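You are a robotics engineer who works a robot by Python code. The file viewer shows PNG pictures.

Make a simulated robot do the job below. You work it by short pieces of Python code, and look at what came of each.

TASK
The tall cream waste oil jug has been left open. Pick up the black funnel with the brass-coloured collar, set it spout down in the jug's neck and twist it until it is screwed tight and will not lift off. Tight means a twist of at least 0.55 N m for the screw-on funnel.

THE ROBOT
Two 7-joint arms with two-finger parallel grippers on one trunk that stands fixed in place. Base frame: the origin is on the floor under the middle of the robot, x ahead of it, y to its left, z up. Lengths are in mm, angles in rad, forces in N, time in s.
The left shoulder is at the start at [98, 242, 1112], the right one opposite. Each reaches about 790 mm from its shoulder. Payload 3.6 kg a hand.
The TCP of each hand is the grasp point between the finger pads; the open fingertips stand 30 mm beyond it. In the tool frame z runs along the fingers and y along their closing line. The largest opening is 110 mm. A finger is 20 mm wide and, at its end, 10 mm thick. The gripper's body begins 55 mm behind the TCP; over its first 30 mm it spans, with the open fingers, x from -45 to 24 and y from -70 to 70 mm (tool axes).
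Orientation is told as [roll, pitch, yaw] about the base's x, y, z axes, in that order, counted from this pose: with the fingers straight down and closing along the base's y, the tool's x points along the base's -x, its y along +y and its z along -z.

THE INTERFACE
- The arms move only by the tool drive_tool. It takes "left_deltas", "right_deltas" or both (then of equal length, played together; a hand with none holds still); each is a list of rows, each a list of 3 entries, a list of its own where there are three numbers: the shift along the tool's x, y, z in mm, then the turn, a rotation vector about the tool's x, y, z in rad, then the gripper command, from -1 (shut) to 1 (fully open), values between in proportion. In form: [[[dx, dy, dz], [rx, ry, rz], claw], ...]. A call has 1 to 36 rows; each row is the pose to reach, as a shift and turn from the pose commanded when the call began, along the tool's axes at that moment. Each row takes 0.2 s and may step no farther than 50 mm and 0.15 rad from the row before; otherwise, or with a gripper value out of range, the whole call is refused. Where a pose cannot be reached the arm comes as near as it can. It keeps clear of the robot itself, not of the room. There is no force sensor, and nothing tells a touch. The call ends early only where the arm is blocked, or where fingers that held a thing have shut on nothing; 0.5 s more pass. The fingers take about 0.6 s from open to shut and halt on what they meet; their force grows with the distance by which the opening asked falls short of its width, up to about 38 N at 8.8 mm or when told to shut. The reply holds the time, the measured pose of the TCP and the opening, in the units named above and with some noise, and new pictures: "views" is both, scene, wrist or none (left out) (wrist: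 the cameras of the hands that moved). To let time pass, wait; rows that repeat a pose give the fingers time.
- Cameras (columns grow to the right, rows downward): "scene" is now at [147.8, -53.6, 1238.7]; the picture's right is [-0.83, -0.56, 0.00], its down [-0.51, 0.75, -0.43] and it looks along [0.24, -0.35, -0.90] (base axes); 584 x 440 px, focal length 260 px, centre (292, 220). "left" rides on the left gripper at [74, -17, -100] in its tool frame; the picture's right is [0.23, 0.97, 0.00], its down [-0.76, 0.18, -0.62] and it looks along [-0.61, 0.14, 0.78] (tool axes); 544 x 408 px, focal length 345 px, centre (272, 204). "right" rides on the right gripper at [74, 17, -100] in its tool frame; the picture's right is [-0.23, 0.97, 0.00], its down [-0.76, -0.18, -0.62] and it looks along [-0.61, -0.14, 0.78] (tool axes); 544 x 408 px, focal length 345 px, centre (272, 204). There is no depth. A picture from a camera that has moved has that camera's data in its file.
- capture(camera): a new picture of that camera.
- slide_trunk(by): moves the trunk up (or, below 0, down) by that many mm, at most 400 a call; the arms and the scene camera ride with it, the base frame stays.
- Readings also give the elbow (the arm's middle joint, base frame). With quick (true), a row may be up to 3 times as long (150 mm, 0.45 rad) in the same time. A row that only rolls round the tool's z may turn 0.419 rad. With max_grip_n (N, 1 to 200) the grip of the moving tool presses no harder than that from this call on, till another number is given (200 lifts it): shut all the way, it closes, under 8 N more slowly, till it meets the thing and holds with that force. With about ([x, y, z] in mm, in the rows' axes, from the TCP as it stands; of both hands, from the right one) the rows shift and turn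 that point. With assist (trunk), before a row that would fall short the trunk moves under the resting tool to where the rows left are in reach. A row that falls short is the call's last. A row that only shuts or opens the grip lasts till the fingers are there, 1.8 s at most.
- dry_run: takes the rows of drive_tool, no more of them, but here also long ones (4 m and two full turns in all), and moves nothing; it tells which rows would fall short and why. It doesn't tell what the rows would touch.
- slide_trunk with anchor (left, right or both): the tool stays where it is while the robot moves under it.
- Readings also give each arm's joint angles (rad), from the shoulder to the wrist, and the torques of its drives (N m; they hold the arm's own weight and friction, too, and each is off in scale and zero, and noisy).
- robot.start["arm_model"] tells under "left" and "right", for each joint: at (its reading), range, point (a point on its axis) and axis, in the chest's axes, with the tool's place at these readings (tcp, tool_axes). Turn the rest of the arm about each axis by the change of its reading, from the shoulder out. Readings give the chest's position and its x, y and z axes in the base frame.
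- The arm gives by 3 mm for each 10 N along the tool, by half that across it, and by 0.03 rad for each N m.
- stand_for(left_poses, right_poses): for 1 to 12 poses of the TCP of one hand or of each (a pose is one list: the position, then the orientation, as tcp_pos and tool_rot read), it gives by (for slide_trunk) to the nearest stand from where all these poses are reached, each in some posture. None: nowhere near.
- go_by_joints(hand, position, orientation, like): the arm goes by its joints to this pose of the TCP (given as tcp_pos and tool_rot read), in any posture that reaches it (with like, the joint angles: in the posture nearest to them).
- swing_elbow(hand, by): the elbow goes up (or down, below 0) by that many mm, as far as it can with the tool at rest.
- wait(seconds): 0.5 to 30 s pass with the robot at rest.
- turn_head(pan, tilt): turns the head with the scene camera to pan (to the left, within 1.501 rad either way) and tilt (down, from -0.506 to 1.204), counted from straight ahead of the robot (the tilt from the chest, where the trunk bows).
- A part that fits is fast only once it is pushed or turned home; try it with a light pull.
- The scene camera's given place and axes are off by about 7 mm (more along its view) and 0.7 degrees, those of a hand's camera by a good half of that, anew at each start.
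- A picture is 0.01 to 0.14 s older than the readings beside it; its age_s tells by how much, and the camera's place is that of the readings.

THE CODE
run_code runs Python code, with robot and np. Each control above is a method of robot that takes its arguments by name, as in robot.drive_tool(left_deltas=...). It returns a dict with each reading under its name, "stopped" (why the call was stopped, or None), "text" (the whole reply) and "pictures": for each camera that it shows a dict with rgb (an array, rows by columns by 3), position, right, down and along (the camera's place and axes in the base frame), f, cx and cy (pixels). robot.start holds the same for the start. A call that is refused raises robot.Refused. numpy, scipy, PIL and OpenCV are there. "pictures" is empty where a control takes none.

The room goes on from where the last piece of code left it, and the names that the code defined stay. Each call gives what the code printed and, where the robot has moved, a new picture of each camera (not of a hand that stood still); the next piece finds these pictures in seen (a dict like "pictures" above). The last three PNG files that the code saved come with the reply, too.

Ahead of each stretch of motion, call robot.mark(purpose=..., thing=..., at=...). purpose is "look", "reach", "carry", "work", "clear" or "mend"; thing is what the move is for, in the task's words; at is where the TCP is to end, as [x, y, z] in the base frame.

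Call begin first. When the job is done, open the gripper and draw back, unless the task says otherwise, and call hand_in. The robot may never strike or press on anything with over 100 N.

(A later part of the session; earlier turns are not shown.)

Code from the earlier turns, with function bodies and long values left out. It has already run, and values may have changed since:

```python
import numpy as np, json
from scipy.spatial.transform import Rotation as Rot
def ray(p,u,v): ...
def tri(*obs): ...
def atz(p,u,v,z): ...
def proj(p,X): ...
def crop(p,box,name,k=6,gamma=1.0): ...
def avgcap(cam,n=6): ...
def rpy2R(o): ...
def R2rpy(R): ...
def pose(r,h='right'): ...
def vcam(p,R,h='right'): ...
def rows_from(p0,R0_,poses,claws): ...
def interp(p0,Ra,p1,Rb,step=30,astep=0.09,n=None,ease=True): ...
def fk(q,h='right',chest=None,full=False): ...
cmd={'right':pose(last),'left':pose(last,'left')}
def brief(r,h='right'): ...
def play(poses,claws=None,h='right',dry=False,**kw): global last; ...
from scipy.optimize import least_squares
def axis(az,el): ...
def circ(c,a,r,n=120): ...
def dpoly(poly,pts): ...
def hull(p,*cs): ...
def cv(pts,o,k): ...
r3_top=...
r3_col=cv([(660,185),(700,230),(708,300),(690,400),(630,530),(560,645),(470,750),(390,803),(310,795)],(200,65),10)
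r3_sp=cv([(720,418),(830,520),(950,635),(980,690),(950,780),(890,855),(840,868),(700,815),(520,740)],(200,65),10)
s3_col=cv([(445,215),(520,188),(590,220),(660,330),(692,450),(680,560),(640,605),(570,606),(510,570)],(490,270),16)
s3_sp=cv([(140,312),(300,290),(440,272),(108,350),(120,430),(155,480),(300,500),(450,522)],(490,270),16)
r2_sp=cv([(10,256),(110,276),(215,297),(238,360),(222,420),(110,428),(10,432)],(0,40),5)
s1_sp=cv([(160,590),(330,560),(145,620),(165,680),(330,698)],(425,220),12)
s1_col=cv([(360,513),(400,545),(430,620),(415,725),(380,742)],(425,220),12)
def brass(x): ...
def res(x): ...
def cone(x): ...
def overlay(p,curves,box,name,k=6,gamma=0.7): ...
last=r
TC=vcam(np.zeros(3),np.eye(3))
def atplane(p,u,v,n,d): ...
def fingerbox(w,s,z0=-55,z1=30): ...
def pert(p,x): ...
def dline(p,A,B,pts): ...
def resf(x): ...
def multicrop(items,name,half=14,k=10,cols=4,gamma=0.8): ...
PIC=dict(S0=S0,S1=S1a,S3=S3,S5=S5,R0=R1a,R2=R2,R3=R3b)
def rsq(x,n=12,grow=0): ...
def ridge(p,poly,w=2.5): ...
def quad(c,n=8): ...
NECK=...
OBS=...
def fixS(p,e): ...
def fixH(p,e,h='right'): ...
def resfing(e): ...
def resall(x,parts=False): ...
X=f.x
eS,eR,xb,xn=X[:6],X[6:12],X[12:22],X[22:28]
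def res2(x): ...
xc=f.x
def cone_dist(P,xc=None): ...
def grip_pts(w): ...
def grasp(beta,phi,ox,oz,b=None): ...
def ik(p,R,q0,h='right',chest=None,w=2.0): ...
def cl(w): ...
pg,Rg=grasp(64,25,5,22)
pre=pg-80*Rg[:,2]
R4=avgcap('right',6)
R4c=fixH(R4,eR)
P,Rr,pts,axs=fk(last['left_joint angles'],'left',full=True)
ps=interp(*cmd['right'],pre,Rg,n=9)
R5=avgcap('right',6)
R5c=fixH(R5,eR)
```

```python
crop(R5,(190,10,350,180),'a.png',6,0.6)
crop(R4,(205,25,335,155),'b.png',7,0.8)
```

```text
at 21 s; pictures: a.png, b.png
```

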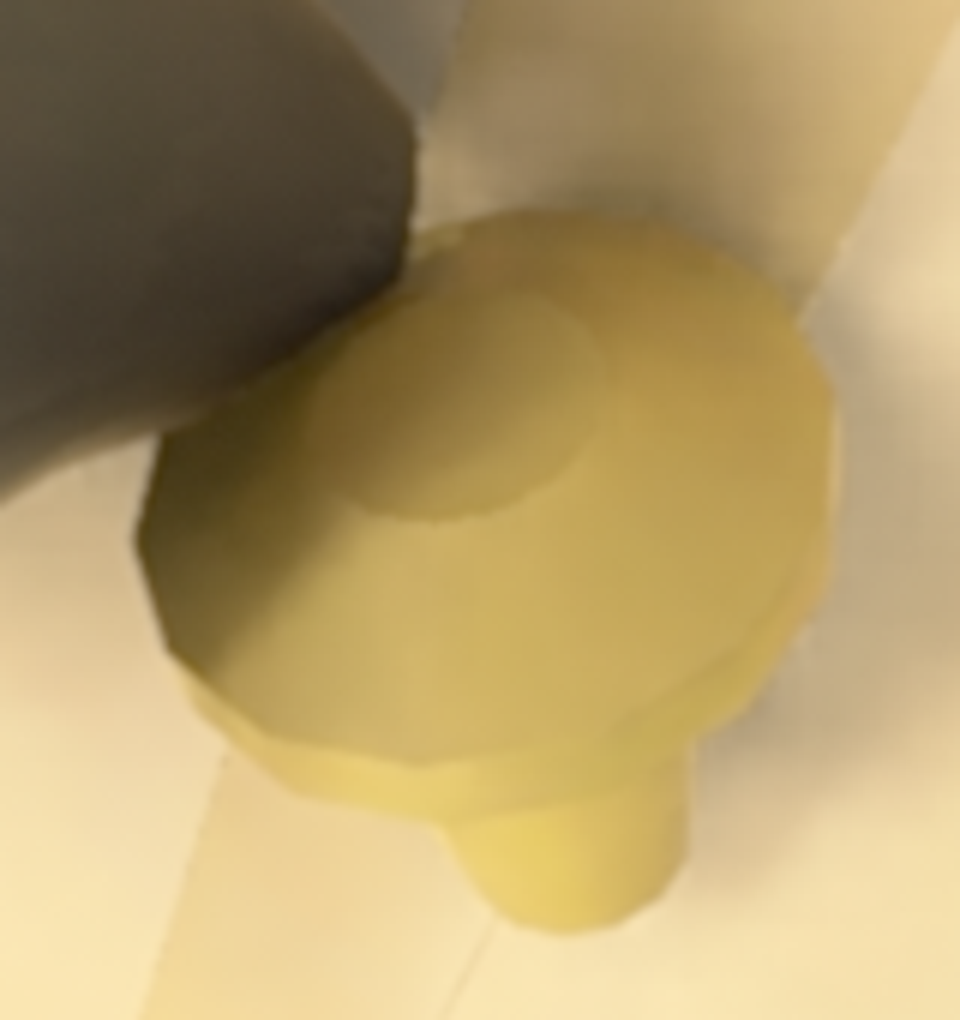

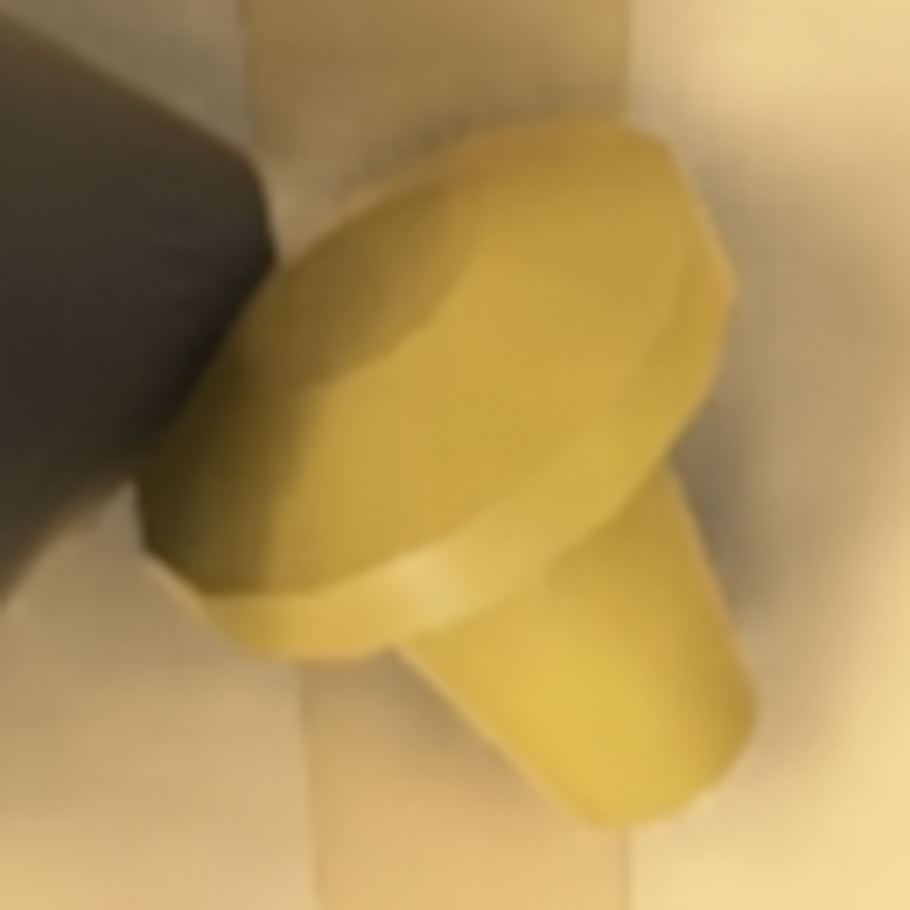

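```python
r5_top=cv([(160,432),(136,540),(168,652),(272,737),(415,768),(590,742),(735,650),(825,520),(835,400),(770,290),(665,222),(530,208),(410,238)],(190,10),6)
r5_col=cv([(195,712),(295,796),(435,822),(742,712),(830,585)],(190,10),6)
r5_sp=cv([(455,850),(490,910),(560,937),(630,918),(688,860),(695,760)],(190,10),6)
r4_top=cv([(135,480),(145,548),(203,597),(310,595),(445,540),(575,445),(665,330),(695,220),(670,145),(600,118),(500,128)],(205,25),7)
r4_col=cv([(258,657),(360,660),(490,608),(620,510),(710,392),(738,280)],(205,25),7)
r4_sp=cv([(410,660),(500,745),(590,820),(630,830),(700,800),(755,730),(750,670),(675,480)],(205,25),7)
def res5(x):
    T,Bm,A,E=brass(x)
    return np.concatenate([dpoly(proj(R5c,T),r5_top),dpoly(hull(R5c,T,Bm),r5_col),dpoly(hull(R5c,A,E),r5_sp),
      0.5*dpoly(proj(R4c,T),r4_top),0.5*dpoly(hull(R4c,T,Bm),r4_col),0.5*dpoly(hull(R4c,A,E),r4_sp),(x[5:]-xb[5:])/0.7,(x[3:5]-xb[3:5])/0.02])
f=least_squares(res5,xb,x_scale='jac');xb2=f.x;print(xb2.round(3),np.abs(f.fun).mean(),xb.round(3))
print('lowest brass',[c[:,2].min().round(1) for c in brass(xb2)])
overlay(R5c,list(brass(xb2))+list(cone(xc))[2:],(190,10,350,180),'a.png',6)
pm,Rm=pose(last);print('collar in tool',Rm.T@(xb2[:3]-pm),Rm.T@axis(*xb2[3:5]))
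xc2=xc.copy();xc2[:3]+=xb2[:3]-xb[:3]
pg,Rg=grasp(64,24,5,21,xb2);G=[g@Rg.T+pg for g in grip_pts(76)]
print(pg,R2rpy(Rg),'cone',[float(cone_dist(g,xc2).min().round(1)) for g in G],'box',(G[0][:,2].min()-brass(xb2)[3][:,2].min()).round(1))
```

```text
[ 222.327 -663.223  299.365    1.217   -0.355   32.248    8.564   20.759   12.806   52.07 ] 0.5732974039818431 [ 225.974 -663.353  291.553    1.223   -0.361   33.123    9.622   21.016   13.677   52.644]
lowest brass [np.float64(270.6), np.float64(267.6), np.float64(278.4), np.float64(267.8)]
collar in tool [ 3.55749973 -0.91434094 94.04157168] [-0.89871783 -0.00604532  0.43848572]
[ 215.07954001 -658.11548384  319.0473025 ] [-0.39205538 -0.06284668  1.39624554] cone [3.9, 7.1, 44.4] box 4.7
at 21 s; pictures: a.png
```

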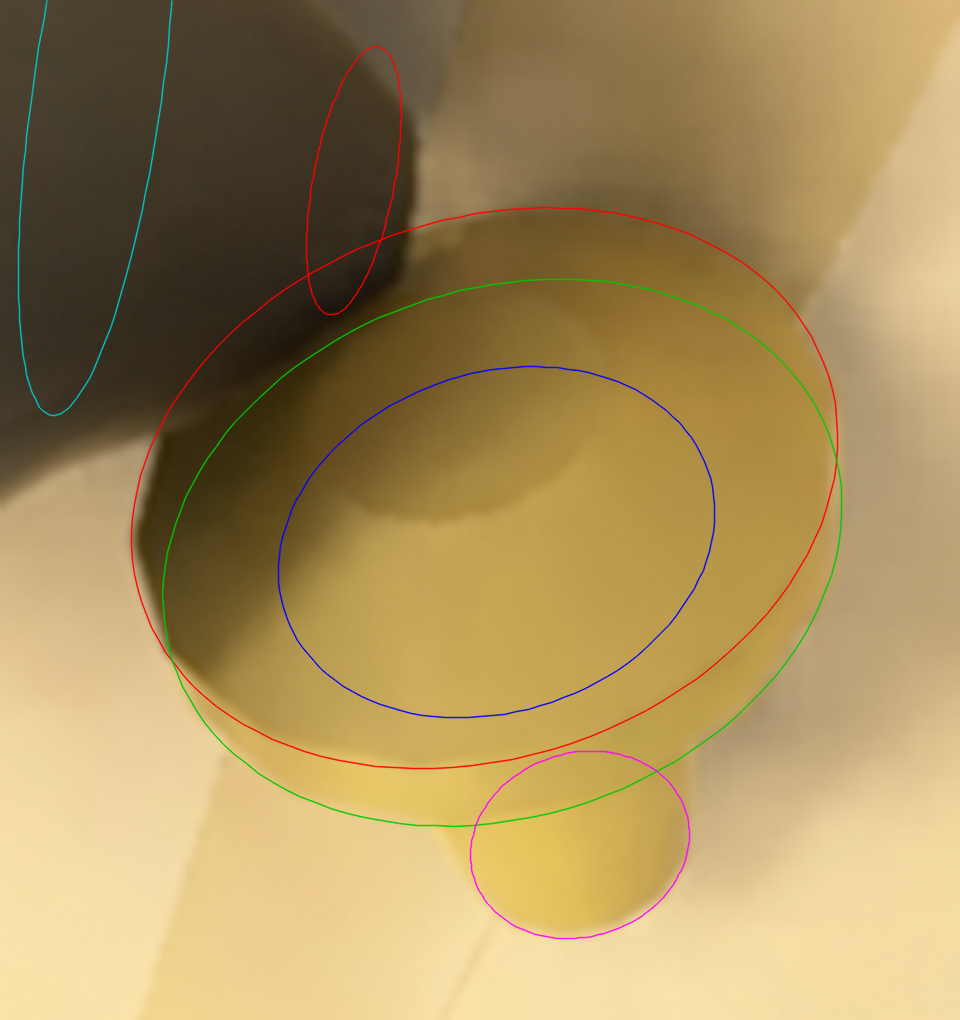

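```python
PIC.update(R4=R4,R5=R5)
add={'boxfar':[('R4',172,226),('R5',116,157)],'boxnear':[('R4',394,246),('R5',327,275)],
 'tapeA':[('R4',258,235),('R5',205,204),('R3',305.5,250),('R0',166.5,74)],'tapeB':[('R4',295,238.5),('R5',240.5,226.5),('R3',338,236.5),('R0',176,52.5),('R2',153,174)]}
multicrop([(n+' '+c,PIC[c],u,v) for n,o in add.items() for c,u,v in o],'a.png',half=12,k=9,cols=5,gamma=1.6)
```

```text
at 21 s; pictures: a.png
```

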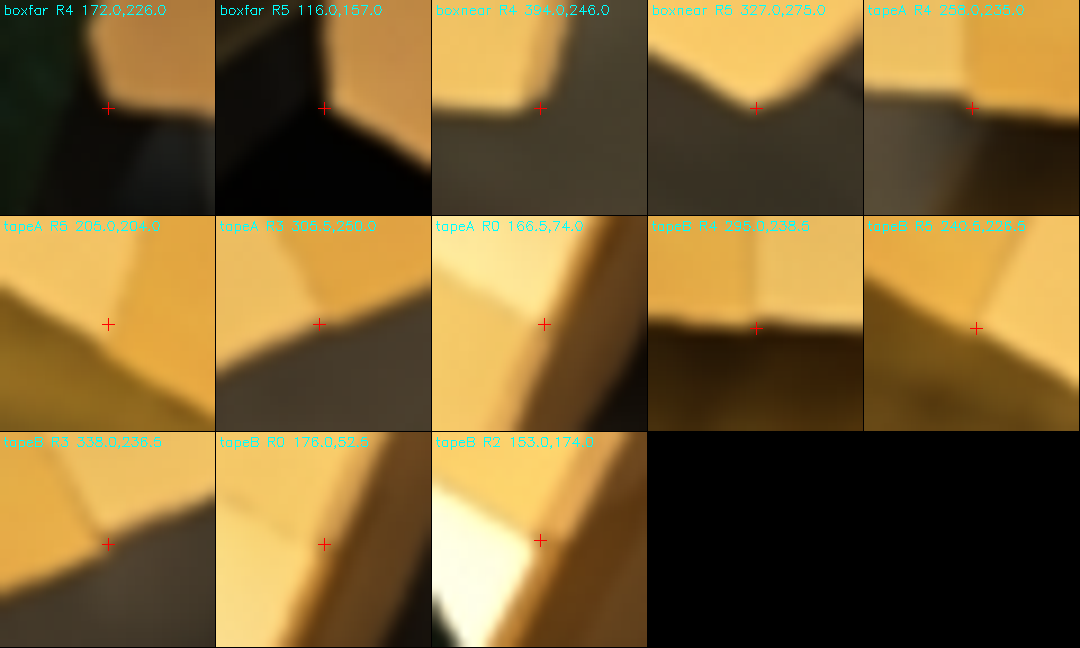

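```python
OBS['boxfar']+=[('R4',172,226),('R5',116.3,157)];OBS['boxnear']+=[('R4',394.7,247),('R5',327,276)]
OBS['tapeA']=[('R4',257.5,235),('R5',203.8,207),('R3',306.3,251),('R0',166.2,74.3)]
OBS['tapeB']=[('R4',295,238.7),('R5',240,227.5),('R3',338,237),('R0',176,53),('R2',153.3,174)]
names=list(OBS);HK=['R0','R2','R3','R4','R5']
def cams(x):
    C={k:(fixS(p,x[:6]) if k[0]=='S' else fixH(p,x[6:12])) for k,p in PIC.items()}
    for i,k in enumerate(HK): C[k]=pert(C[k],x[28+6*i:34+6*i])
    return C
def resall(x,parts=False):
    eS,eR,b,nk=x[:6],x[6:12],x[12:22],x[22:28];pts=x[58:].reshape(-1,3);C=cams(x)
    T,Bm,A,E=brass(b);N=rsq(nk,n=1)
    out=[np.r_[eS[:3]/[10,10,16],eS[3:]/0.02,eR[:3]/[6,6,12],eR[3:]/0.012],(x[28:58].reshape(5,6)/[1,1,1,.003,.003,.003]).ravel(),resfing(eR)*0.7,
      np.concatenate([proj(C[c],pts[i])-[u,v] for i,n in enumerate(names) for c,u,v in OBS[n]]),np.array([(pts[2,2]-1)/3,(E[:,2].min()-pts[5:7,2].mean())/2]),
      0.6*np.concatenate([dpoly(proj(C['R3'],T),r3_top),dpoly(hull(C['R3'],T,Bm),r3_col),dpoly(hull(C['R3'],A,E),r3_sp),dpoly(hull(C['R2'],A,E),r2_sp),
      dpoly(hull(C['S3'],T,Bm),s3_col),dpoly(hull(C['S3'],A,E),s3_sp),dpoly(hull(C['S1'],T,Bm),s1_col),dpoly(hull(C['S1'],A,E),s1_sp)]),
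      0.6*np.concatenate([dpoly(proj(C['R5'],T),r5_top),dpoly(hull(C['R5'],T,Bm),r5_col),dpoly(hull(C['R5'],A,E),r5_sp),dpoly(proj(C['R4'],T),r4_top),dpoly(hull(C['R4'],T,Bm),r4_col),dpoly(hull(C['R4'],A,E),r4_sp)]),
      0.6*np.concatenate([dpoly(proj(C[c],N),o[::2]) for c,o in NECK.items()])]
    return out if parts else np.concatenate(out)
x0=np.r_[X[:28],np.zeros(30),X[28:],np.concatenate([tri(*[(fixH(PIC[c],eR),u,v) for c,u,v in OBS[n]])[0] for n in names[5:]])]
f=least_squares(resall,x0,x_scale='jac',loss='soft_l1',f_scale=0.7,max_nfev=20);X2=f.x
print('eS',X2[:6].round(4),'\neR',X2[6:12].round(4),'\nbrass',X2[12:22].round(3),'\nneck',X2[22:28].round(3));print(X2[28:58].reshape(5,6).round(4));print(dict(zip(names,X2[58:].reshape(-1,3).round(1).tolist())))
print([float(np.abs(o).mean().round(2)) for o in resall(X2,True)])
print('lowest brass',[c[:,2].min().round(1) for c in brass(X2[12:22])])
print('collar in tool',Rm.T@(X2[12:15]-pm))
```

```text
eS [ 5.7768  1.7339  9.2397  0.0032 -0.0035 -0.0064] 
eR [-0.5796 -0.731   9.2335  0.0026  0.001  -0.008 ] 
brass [ 225.826 -662.354  292.803    1.219   -0.355   33.321    9.156   20.915   13.428   52.724] 
neck [ 557.226 -296.357  597.927   -0.473   26.575   10.417]
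[[-0.0412  0.04   -0.0294  0.0012  0.0005 -0.0006]
 [ 0.0913 -0.1955  0.1017 -0.0012  0.0001 -0.0001]
 [-0.0796  0.2422  0.2105  0.001  -0.0001  0.0003]
 [-0.0566  0.7022  0.0384  0.0012 -0.0002  0.0007]
 [ 0.0914 -1.4464 -0.3487 -0.0024  0.0008 -0.0002]]
{'boxfar': [451.2, -621.7, 258.9], 'boxnear': [269.4, -442.0, 258.0], 'boxfloor': [270.8, -443.6, 1.3], 'woodA': [472.6, -679.4, 442.5], 'woodB': [545.1, -597.9, 173.8], 'tapeA': [375.4, -548.2, 260.8], 'tapeB': [344.8, -517.3, 260.2]}
[0.33, 0.24, 0.29, 0.41, 0.11, 0.19, 0.17, 0.12]
lowest brass [np.float64(263.2), np.float64(260.0), np.float64(271.6), np.float64(260.3)]
collar in tool [  2.51583849  -1.34551391 101.44329896]
at 21 s; pictures: none, as the robot has not moved
```

```python
eS,eR,xb,xn=X2[:6],X2[6:12],X2[12:22].copy(),X2[22:28]
xb[:3]=[225.8,-661,293]
pg,Rg=grasp(64,24,4.5,21.5,xb)
pc=pg+[0.8,0.8,0]
ps=interp(*cmd['right'],pc,Rg,n=8)
robot.mark(purpose="reach",thing="brass-coloured collar of the funnel",at=[float(v) for v in pg.round()])
r=play(ps);print(pg,R2rpy(Rg))
R6=avgcap('right',4);R6c=fixH(R6,eR)
overlay(R6c,list(brass(xb)),(0,0,544,408),'a.png',2)
```

```text
stopped: None | t 22.6 | right pos [219.2, -655.7, 313.6] rot [-0.393, -0.062, 1.4] w 76.1 
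 q [0.475, 1.072, -1.772, 0.625, 0.855, 0.799, -0.853] 
 tau [-0.49, 15.2, -0.15, -3.31, 0.14, 0.1, -0.14] elbow [181.2, -501.7, 731.7] chest [170.8, 0.9, 916.6]
[ 218.26232805 -656.39795028  313.11230071] [-0.39207612 -0.06296071  1.39842211]
at 23 s; pictures: scene, right, a.png
```

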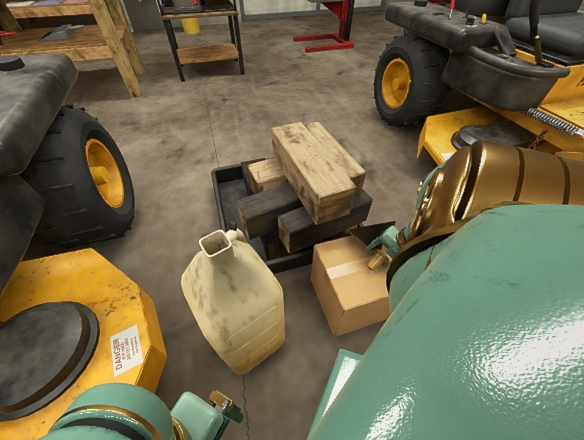

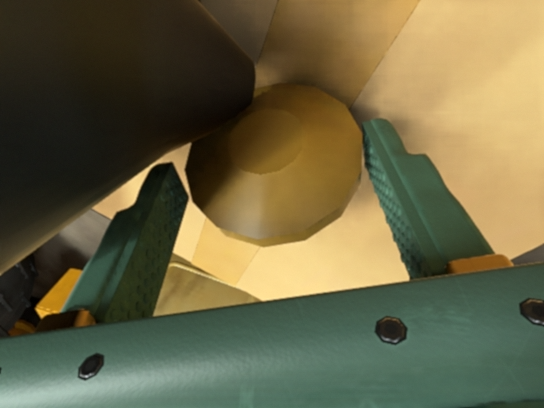

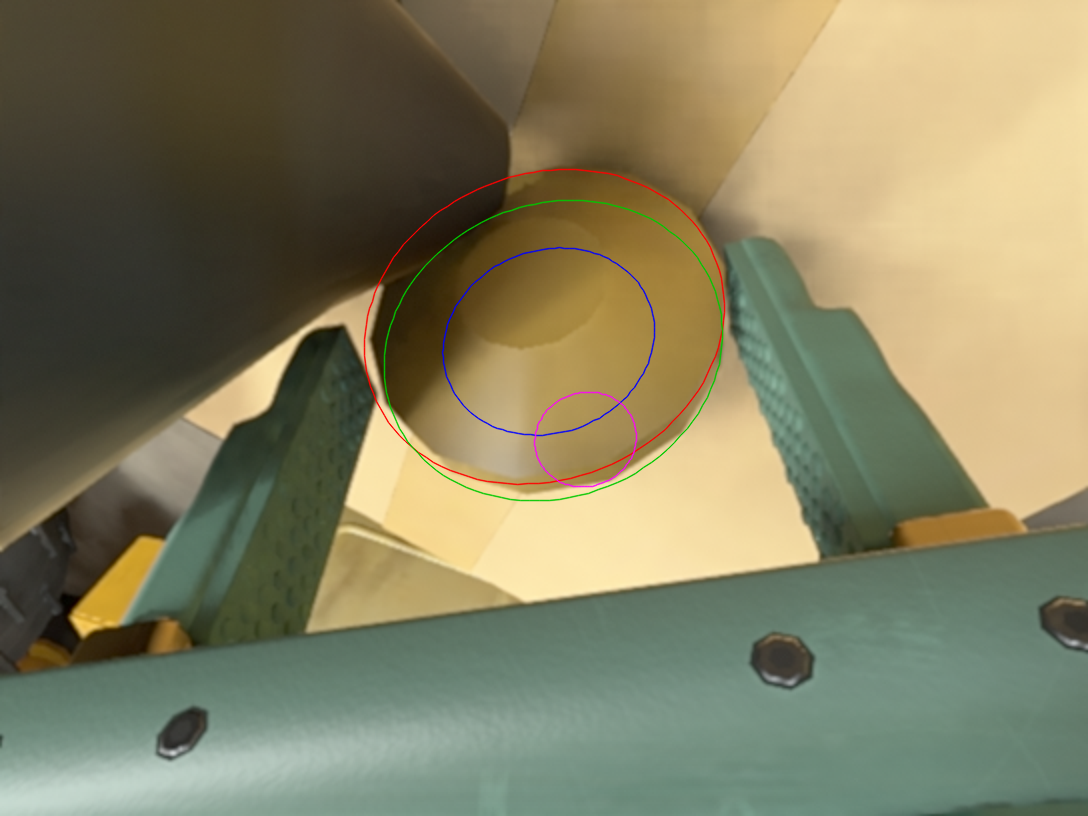

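```python
crop(R6,(160,70,390,260),'a.png',5,0.7)
```

```text
at 23 s; pictures: a.png
```

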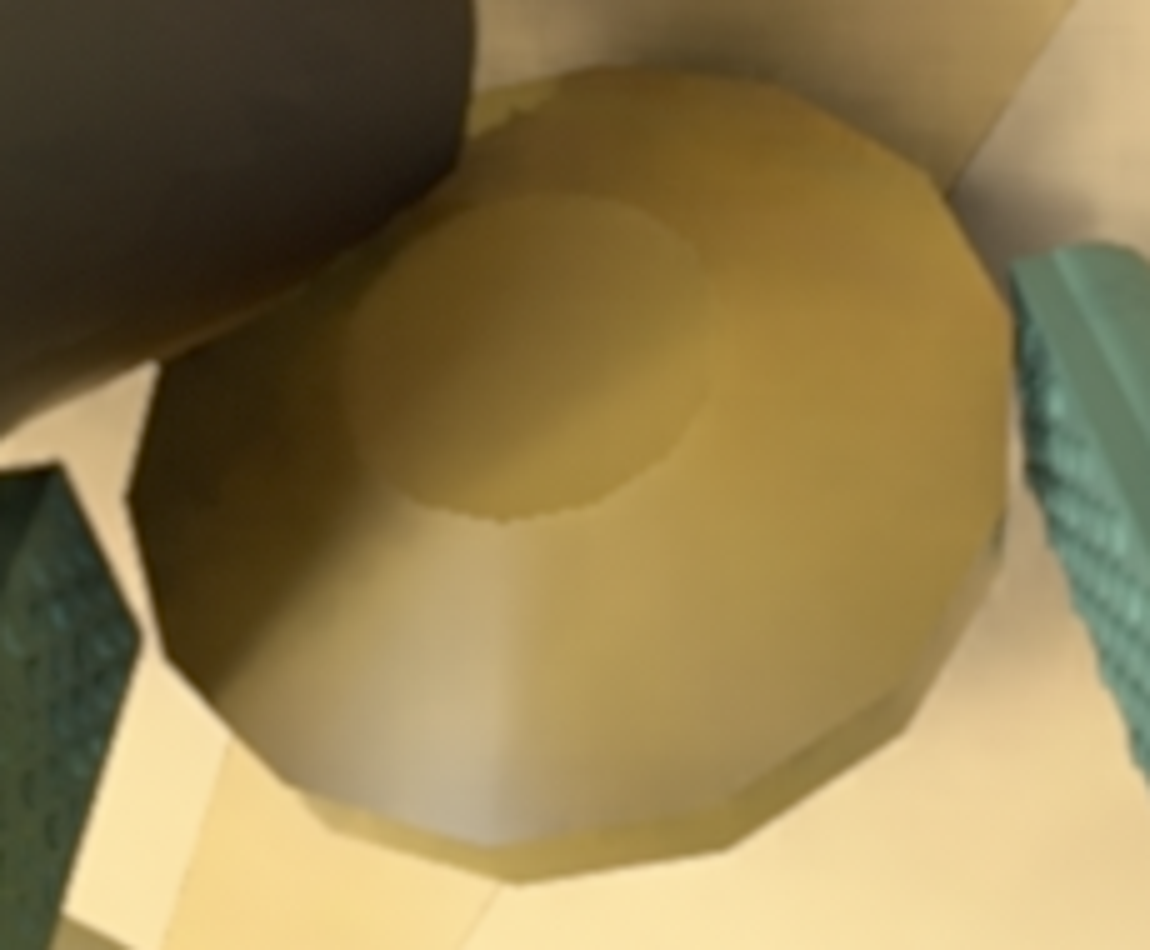

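```python
def verts(c,a,ph,r,N=14):
    u=np.cross(a,[0,0,1.]);u/=np.linalg.norm(u);v=np.cross(a,u);t=ph-np.arange(N)*2*np.pi/N
    return c+r*(np.outer(np.cos(t),u)+np.outer(np.sin(t),v))
v6={0:(127,497),1:(165,658),2:(293,790),3:(492,848),4:(718,810),5:(898,685),6:(1005,505),7:(1010,322),8:(925,172),9:(775,85),10:(597,66),13:(160,358)}
v6b={2:(335,832),3:(518,884),4:(728,850),5:(905,735)}
v5={0:(136,540),1:(168,652),2:(272,737),3:(415,768),4:(590,742),7:(835,400),8:(770,290),9:(665,222),10:(530,208)}
v5b={2:(295,796),3:(435,822),5:(742,712)}
R5c=fixH(R5,eR)
def resv(x):
    a=axis(*x[3:5]);T=verts(x[:3]-a*x[7]/2,a,x[5],x[6]);Bm=T+a*x[7]
    o=[proj(R6c,T[i])-cv(q,(160,70),5) for i,q in v6.items() if i!=13]+[proj(R6c,Bm[i])-cv(q,(160,70),5) for i,q in v6b.items()]
    o+=[proj(R5c,T[i]+x[8:11])-cv(q,(190,10),6) for i,q in v5.items()]+[proj(R5c,Bm[i]+x[8:11])-cv(q,(190,10),6) for i,q in v5b.items()]
    return np.r_[np.concatenate(o),x[8:11]/1.0]
best=min((least_squares(resv,np.r_[xb[:5],ph,33.3,9,0,0,0],x_scale='jac') for ph in (0,1.5,3.1,4.6)),key=lambda f:f.cost);xv=best.x;print(xv.round(3),np.abs(best.fun).mean())
pm,Rm=pose(last);a=axis(*xv[3:5]);print('in tool',Rm.T@(xv[:3]-pm),Rm.T@a);print(((verts(xv[:3],a,xv[5],xv[6])-pm)@Rm).round(1))
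print('lowest',verts(xv[:3]+a*xv[7]/2,a,xv[5],xv[6])[:,2].min(),'finger lowest',(grip_pts(76)[0]@Rm.T+pm)[:,2].min())
```

```text
[ 226.427 -660.048  290.078    1.213   -0.362   -0.426   33.91     8.847    1.145    0.349    0.589] 0.41612997057177015
in tool [ 4.50777369  1.6570435  24.52243719] [-0.89529681 -0.0035942   0.44545562]
[[  4.6 -32.3  24.4]
 [ -2.  -28.8  11.2]
 [ -7.3 -19.4   0.7]
 [-10.2  -5.8  -5.1]
 [-10.2   9.3  -5. ]
 [ -7.3  22.9   0.9]
 [ -2.1  32.3  11.5]
 [  4.5  35.6  24.7]
 [ 11.   32.2  37.8]
 [ 16.3  22.7  48.4]
 [ 19.2   9.1  54.2]
 [ 19.2  -6.   54.1]
 [ 16.4 -19.6  48.2]
 [ 11.1 -28.9  37.5]]
lowest 257.44015210439983 finger lowest 266.9738849645627
at 23 s; pictures: none, as the robot has not moved
```

```python
p1=cmd['right'][0]+Rg@[0,1.2,3]
robot.mark(purpose="reach",thing="brass-coloured collar of the funnel",at=[float(v) for v in p1.round()])
r=play([(p1,Rg)]*4,[cl(75),cl(69),cl(63),-1])
R7=avgcap('right',4);R7c=fixH(R7,eR)
crop(R7,(0,0,544,408),'a.png',2,0.7)
```

```text
stopped: None | t 24.4 | right pos [218.9, -655.4, 311.0] rot [-0.391, -0.064, 1.399] w 65.6 
 q [0.475, 1.054, -1.778, 0.595, 0.843, 0.81, -0.836] 
 tau [-1.32, 14.83, -0.34, -4.01, 0.1, 0.28, -0.14] elbow [180.7, -501.1, 729.9] chest [170.8, 0.9, 916.6]
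at 24 s; pictures: scene, right, a.png
```

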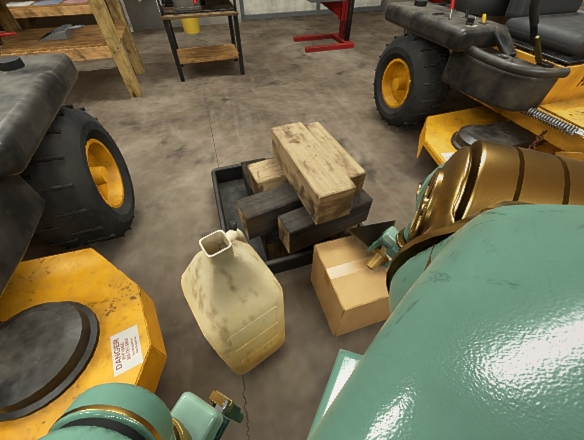

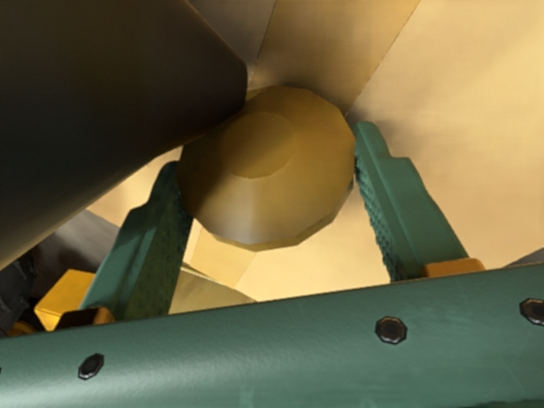

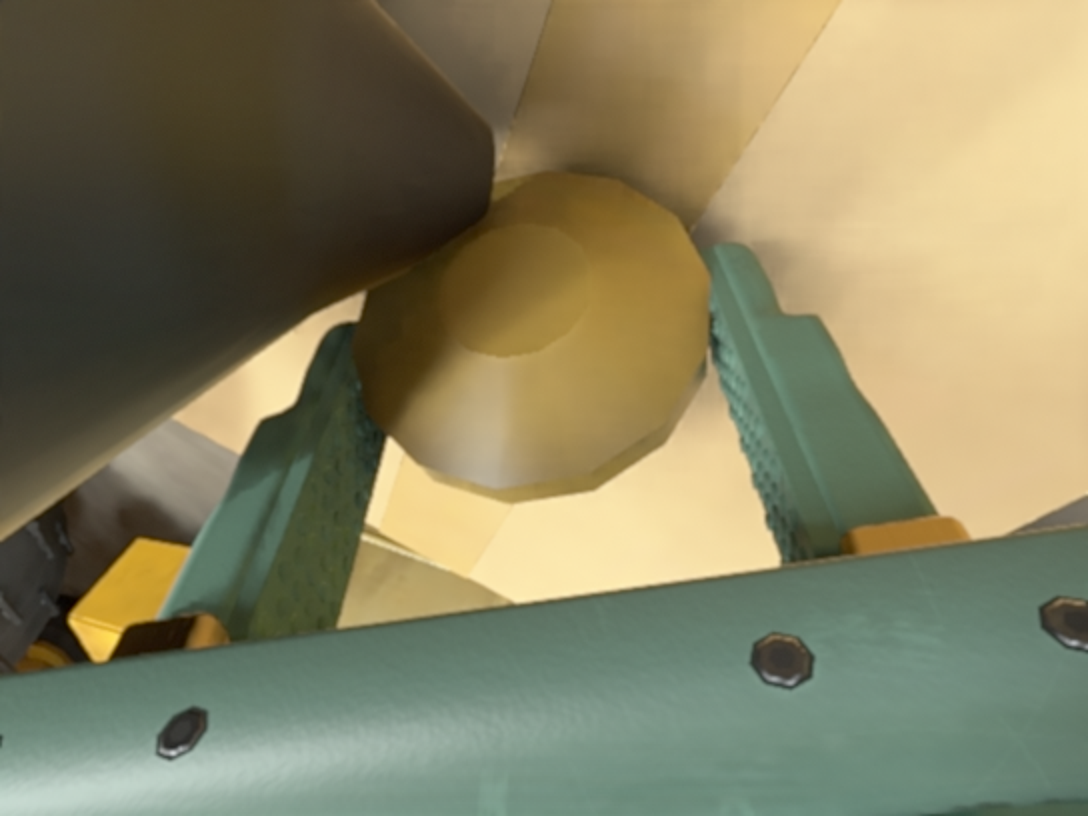

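```python
p0=cmd['right'][0];p2=p0+np.array([-14,24,50.])
ps=[(p0+(p2-p0)*t,Rg) for t in (0.04,0.12,0.25,0.43,0.65,0.85,1.0)]
robot.mark(purpose="carry",thing="funnel, by its brass-coloured collar",at=[float(v) for v in p2.round()])
r=play(ps)
R8=avgcap('right',4);R8c=fixH(R8,eR);S8=avgcap('scene',4)
overlay(R8c,list(cone(xc)),(0,0,544,408),'a.png',2)
overlay(fixS(S8,eS),list(cone(xc)),(326,197,426,287),'b.png',9)
```

```text
stopped: None | t 26.3 | right pos [203.9, -632.4, 362.5] rot [-0.391, -0.064, 1.399] w 65.6 
 q [0.386, 1.34, -1.632, 1.119, 1.084, 0.691, -1.178] 
 tau [-0.76, 15.35, -0.87, -2.53, -0.06, 0.31, -0.06] elbow [175.1, -540.0, 809.1] chest [170.8, 0.9, 916.6]
at 26 s; pictures: scene, right, a.png, b.png
```

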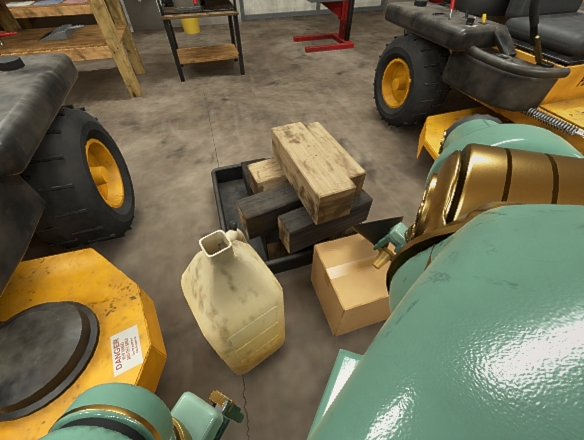

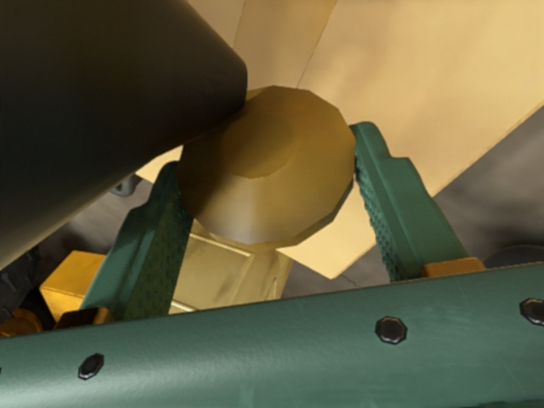

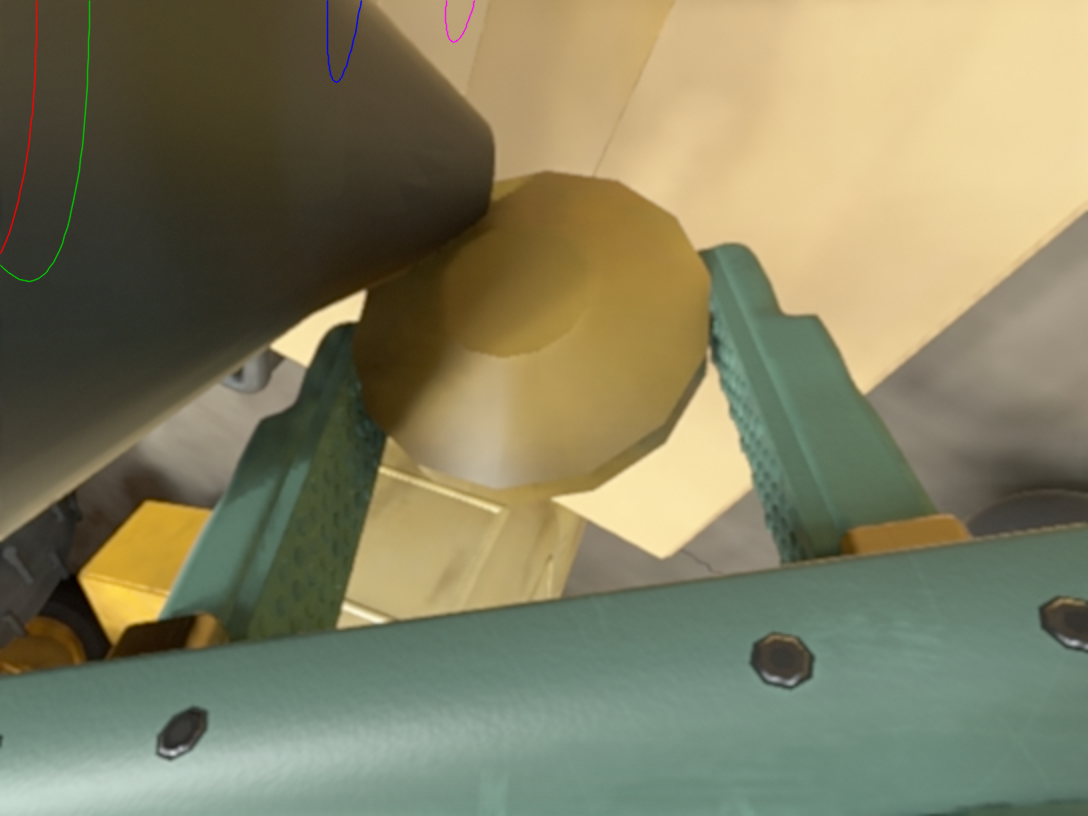

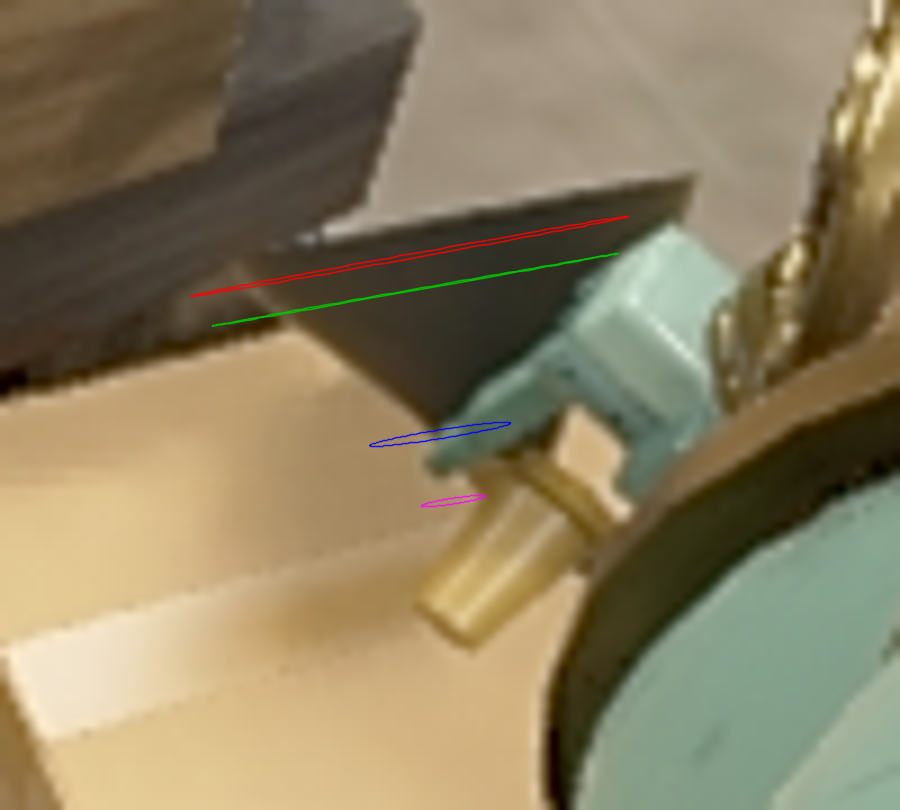

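```python
crop(R8,(160,70,390,260),'a.png',5,0.7)
C=cams(X2)
f=least_squares(res2,xc,x_scale='jac');xc=f.x;print(xc.round(2).tolist())
b0=X2[12:22].copy();b0[:3]=(b0[:3]+xv[:3]+[0,-1.5,0])/2
# funnel frame F: z up (opposite to spout), y = closing line, x = away from the hand
a=axis(*xv[3:5]);zF=-a;yF=Rg[:,1]-(Rg[:,1]@zF)*zF;yF/=np.linalg.norm(yF);yF=-yF;xF=np.cross(yF,zF);RF=np.c_[xF,yF,zF]
print('tool axes in F',(RF.T@Rg).round(3))
cF=RF.T@(xc[:3]-b0[:3]);aF=RF.T@axis(*xc[3:5]);xcF=np.r_[cF,np.arctan2(aF[1],aF[0]),np.arcsin(aF[2]),xc[5:]]
print('rim centre',cF,'axis',aF)
for c in cone(xcF): print('centre',c.mean(0).round(1),'lowest',c[c[:,2].argmin()].round(1),'highest',c[c[:,2].argmax()].round(1),'rmax',np.linalg.norm(c[:,:2],axis=1).max().round(1),'rmin',np.linalg.norm(c[:,:2],axis=1).min().round(1))
print('vent top',tri((C['R0'],260+150/8,200+480/8),(C['S3'],350+710/12,135+215/12),(C['S5'],185+575/12,215+92/12)))
print('vent base',tri((C['R0'],260+190/8,200+400/8),(C['S3'],350+645/12,135+285/12),(C['S5'],185+575/12,215+175/12)))
print('handle mid',tri((C['R0'],260+380/8,200+375/8),(C['S3'],350+600/12,135+340/12),(C['S5'],185+555/12,215+250/12)))
```

```text
[291.27, -745.55, 327.97, 2.27, -0.62, 84.29, 13.28, 78.06, 70.72, 27.0, 97.27, 12.26]
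tool axes in F [[ 0.446  0.     0.895]
 [ 0.002 -1.    -0.001]
 [ 0.895  0.002 -0.446]]
rim centre [23.63605972 88.35319226 64.82044655] axis [ 0.08039116 -0.81053919 -0.58014092]
centre [23.6 88.4 64.8] lowest [ 17.9 136.9  -3.8] highest [ 29.3  39.8 133.5] rmax 152.3 rmin 39.6
centre [24.7 77.6 57.1] lowest [ 19.4 122.6  -6.5] highest [ 30.   32.6 120.7] rmax 139.5 rmin 32.7
centre [29.3 31.  23.8] lowest [27.5 46.6  1.8] highest [31.2 15.5 45.8] rmax 66.6 rmin 21.3
centre [31.5  9.5  8.4] lowest [30.6 16.6 -1.6] highest [32.3  2.4 18.4] rmax 45.0 rmin 20.8
vent top (array([ 588.1, -388.7,  551.7]), [0.5, 0.9, 0.8])
vent base (array([ 585.6, -380.4,  536. ]), [0.7, 1.6, 1.0])
handle mid (array([ 556.7, -343.4,  567.6]), [2.7, 2.1, 0.6])
at 26 s; pictures: a.png
```

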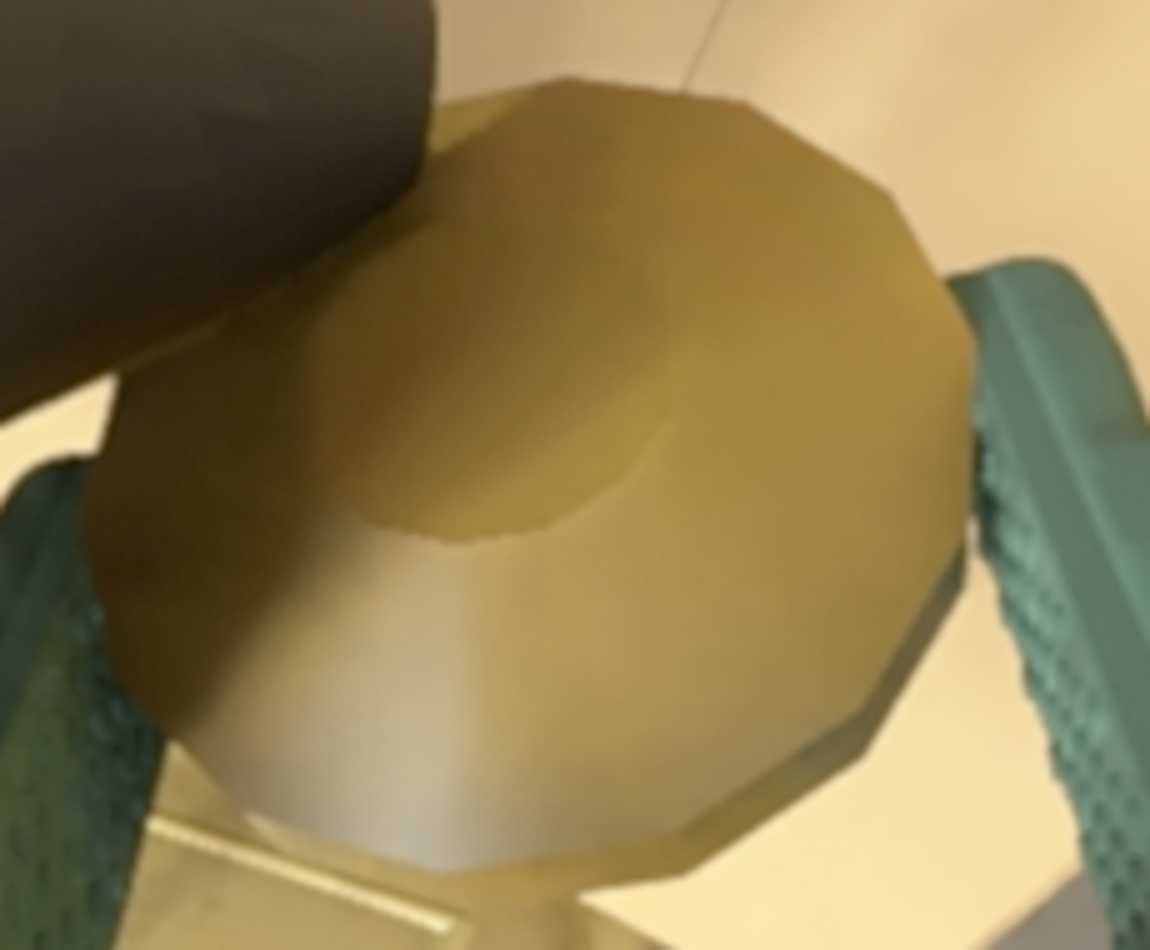

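```python
TCc=pert(TC,eR)
v8={0:(82,515),1:(127,678),2:(255,812),3:(455,872),4:(680,833),5:(858,707),6:(965,528),7:(975,345),8:(890,192),9:(745,102),10:(566,77)}
v8b={3:(487,908),4:(690,875),5:(865,757)}
def ring(ph,r,z,N=14):
    t=ph+np.arange(N)*2*np.pi/N;return np.c_[r*np.cos(t),r*np.sin(t),np.full(N,z)]
RtF0=Rg.T@RF
def resh(x):
    Rr=RtF0@Rot.from_rotvec(x[3:6]).as_matrix();T=ring(np.pi/2,33.9,4.4)@Rr.T+x[:3];Bm=ring(np.pi/2,33.9,-4.4)@Rr.T+x[:3]
    return np.concatenate([proj(TCc,T[i])-cv(q,(160,70),5) for i,q in v8.items()]+[proj(TCc,Bm[i])-cv(q,(160,70),5) for i,q in v8b.items()])
f=least_squares(resh,[4.5,0,21.5,0,0,0],x_scale='jac');print(f.x.round(4),np.abs(f.fun).mean())
ptF=f.x[:3].copy();RtF=RtF0@Rot.from_rotvec(f.x[3:6]*0.6).as_matrix()
Rz=lambda t:Rot.from_euler('z',t).as_matrix()
def tool_for(c,yaw):
    R=Rz(yaw)@RtF.T;return np.array(c,float)-R@ptF,R
def tiltR(beta,th):
    b=np.radians(beta);return Rz(np.radians(th))@np.array([[np.cos(b),0,np.sin(b)],[0,-1,0],[np.sin(b),0,-np.cos(b)]])
def grip_pts2(w):
    P,Bd,Cm=grip_pts(w)
    Cm=np.array([[74+x,17+y,-102+z] for x in (-20,0,30) for y in (-28,-14,0,14,28) for z in (-25,0,22)],float)
    return P,Bd,Cm
for beta in (15,20,25,30,35):
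    for th in (0,25.7,38,51.4):
        R=tiltR(beta,th);p=-R@[0,0,26];P=grip_pts2(76)[0]@R.T+p;p[2]+=-3.4-P[:,2].min()
        print(beta,th,[float(cone_dist(g@R.T+p,xcF).min().round(1)) for g in grip_pts2(76)],'collar in tool',(-R.T@p).round(1))
```

```text
[ 5.0535 -0.2386 22.3136  0.0178 -0.0118  0.008 ] 0.35961701915486594
15 0 [-23.6, -17.8, 20.3] collar in tool [-0.8  0.  28.9]
15 25.7 [-4.4, -10.0, 5.6] collar in tool [-0.8 -0.  28.9]
15 38 [7.9, -4.9, -1.0] collar in tool [-0.8 -0.  28.9]
15 51.4 [19.6, 10.6, -3.1] collar in tool [-0.8  0.  28.9]
20 0 [-23.2, -16.9, 20.9] collar in tool [-1.3  0.  29.6]
20 25.7 [-0.0, -8.2, 10.1] collar in tool [-1.3 -0.  29.6]
20 38 [12.2, 2.5, 6.5] collar in tool [-1.3 -0.  29.6]
20 51.4 [21.3, 17.9, 3.7] collar in tool [-1.3 -0.  29.6]
25 0 [-20.5, -14.0, 22.0] collar in tool [-1.9  0.  30. ]
25 25.7 [4.3, -4.7, 15.0] collar in tool [-1.9 -0.  30. ]
25 38 [14.5, 9.8, 11.1] collar in tool [-1.9  0.  30. ]
25 51.4 [21.4, 25.2, 11.6] collar in tool [-1.9  0.  30. ]
30 0 [-17.1, -10.6, 24.0] collar in tool [-2.5  0.  30.4]
30 25.7 [6.2, 1.1, 20.6] collar in tool [-2.5 -0.  30.4]
30 38 [15.9, 16.9, 17.4] collar in tool [-2.5  0.  30.4]
30 51.4 [21.3, 32.4, 16.5] collar in tool [-2.5 -0.  30.4]
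35 0 [-13.6, -7.0, 26.8] collar in tool [-3.2  0.  30.6]
35 25.7 [7.9, 7.9, 26.7] collar in tool [-3.2 -0.  30.6]
35 38 [15.9, 23.9, 24.9] collar in tool [-3.2  0.  30.6]
35 51.4 [21.0, 39.6, 24.4] collar in tool [-3.2  0.  30.6]
at 26 s; pictures: none, as the robot has not moved
```

```python
robot.mark(purpose="carry",thing="black funnel with the brass-coloured collar",at=[204,-632,462])
r=robot.slide_trunk(by=100);last=r;print(r['text'])
cmd={'right':pose(last),'left':pose(last,'left')}
S9=avgcap('scene',6)
```

```text
clock: 28.1
left_tcp_pos: [353.6, -16.3, 714.4]
left_tool_rot: [-0.007, 0.126, 0.002]
left_width: 110.0
left_joint angles: [2.08, 0.03, -2.07, 2.04, 1.95, -1.18, 2.246]
left_joint torques: [13.56, 1.05, 6.39, 0.34, 0.21, 0.08, 0.08]
left_elbow: [454.3, 223.6, 1046.0]
right_tcp_pos: [204.5, -632.1, 460.6]
right_tool_rot: [-0.395, -0.06, 1.398]
right_width: 65.6
right_joint angles: [-0.059, 1.319, -1.052, 1.126, 0.777, 0.454, -0.911]
right_joint torques: [-1.36, 14.39, 1.24, -2.06, 0.04, 0.3, -0.14]
right_elbow: [114.7, -540.2, 908.2]
trunk travel left (down, up): [-130.0, 633.0]
chest position: [122.6, -0.4, 1015.8]
chest axes: [[0.9404, 0.0002, -0.3399], [0.0, 1.0, 0.0003], [0.3399, -0.0003, 0.9404]]
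head pan, tilt: [-1.098, 0.85]
at 28 s; pictures: scene, right, left
```

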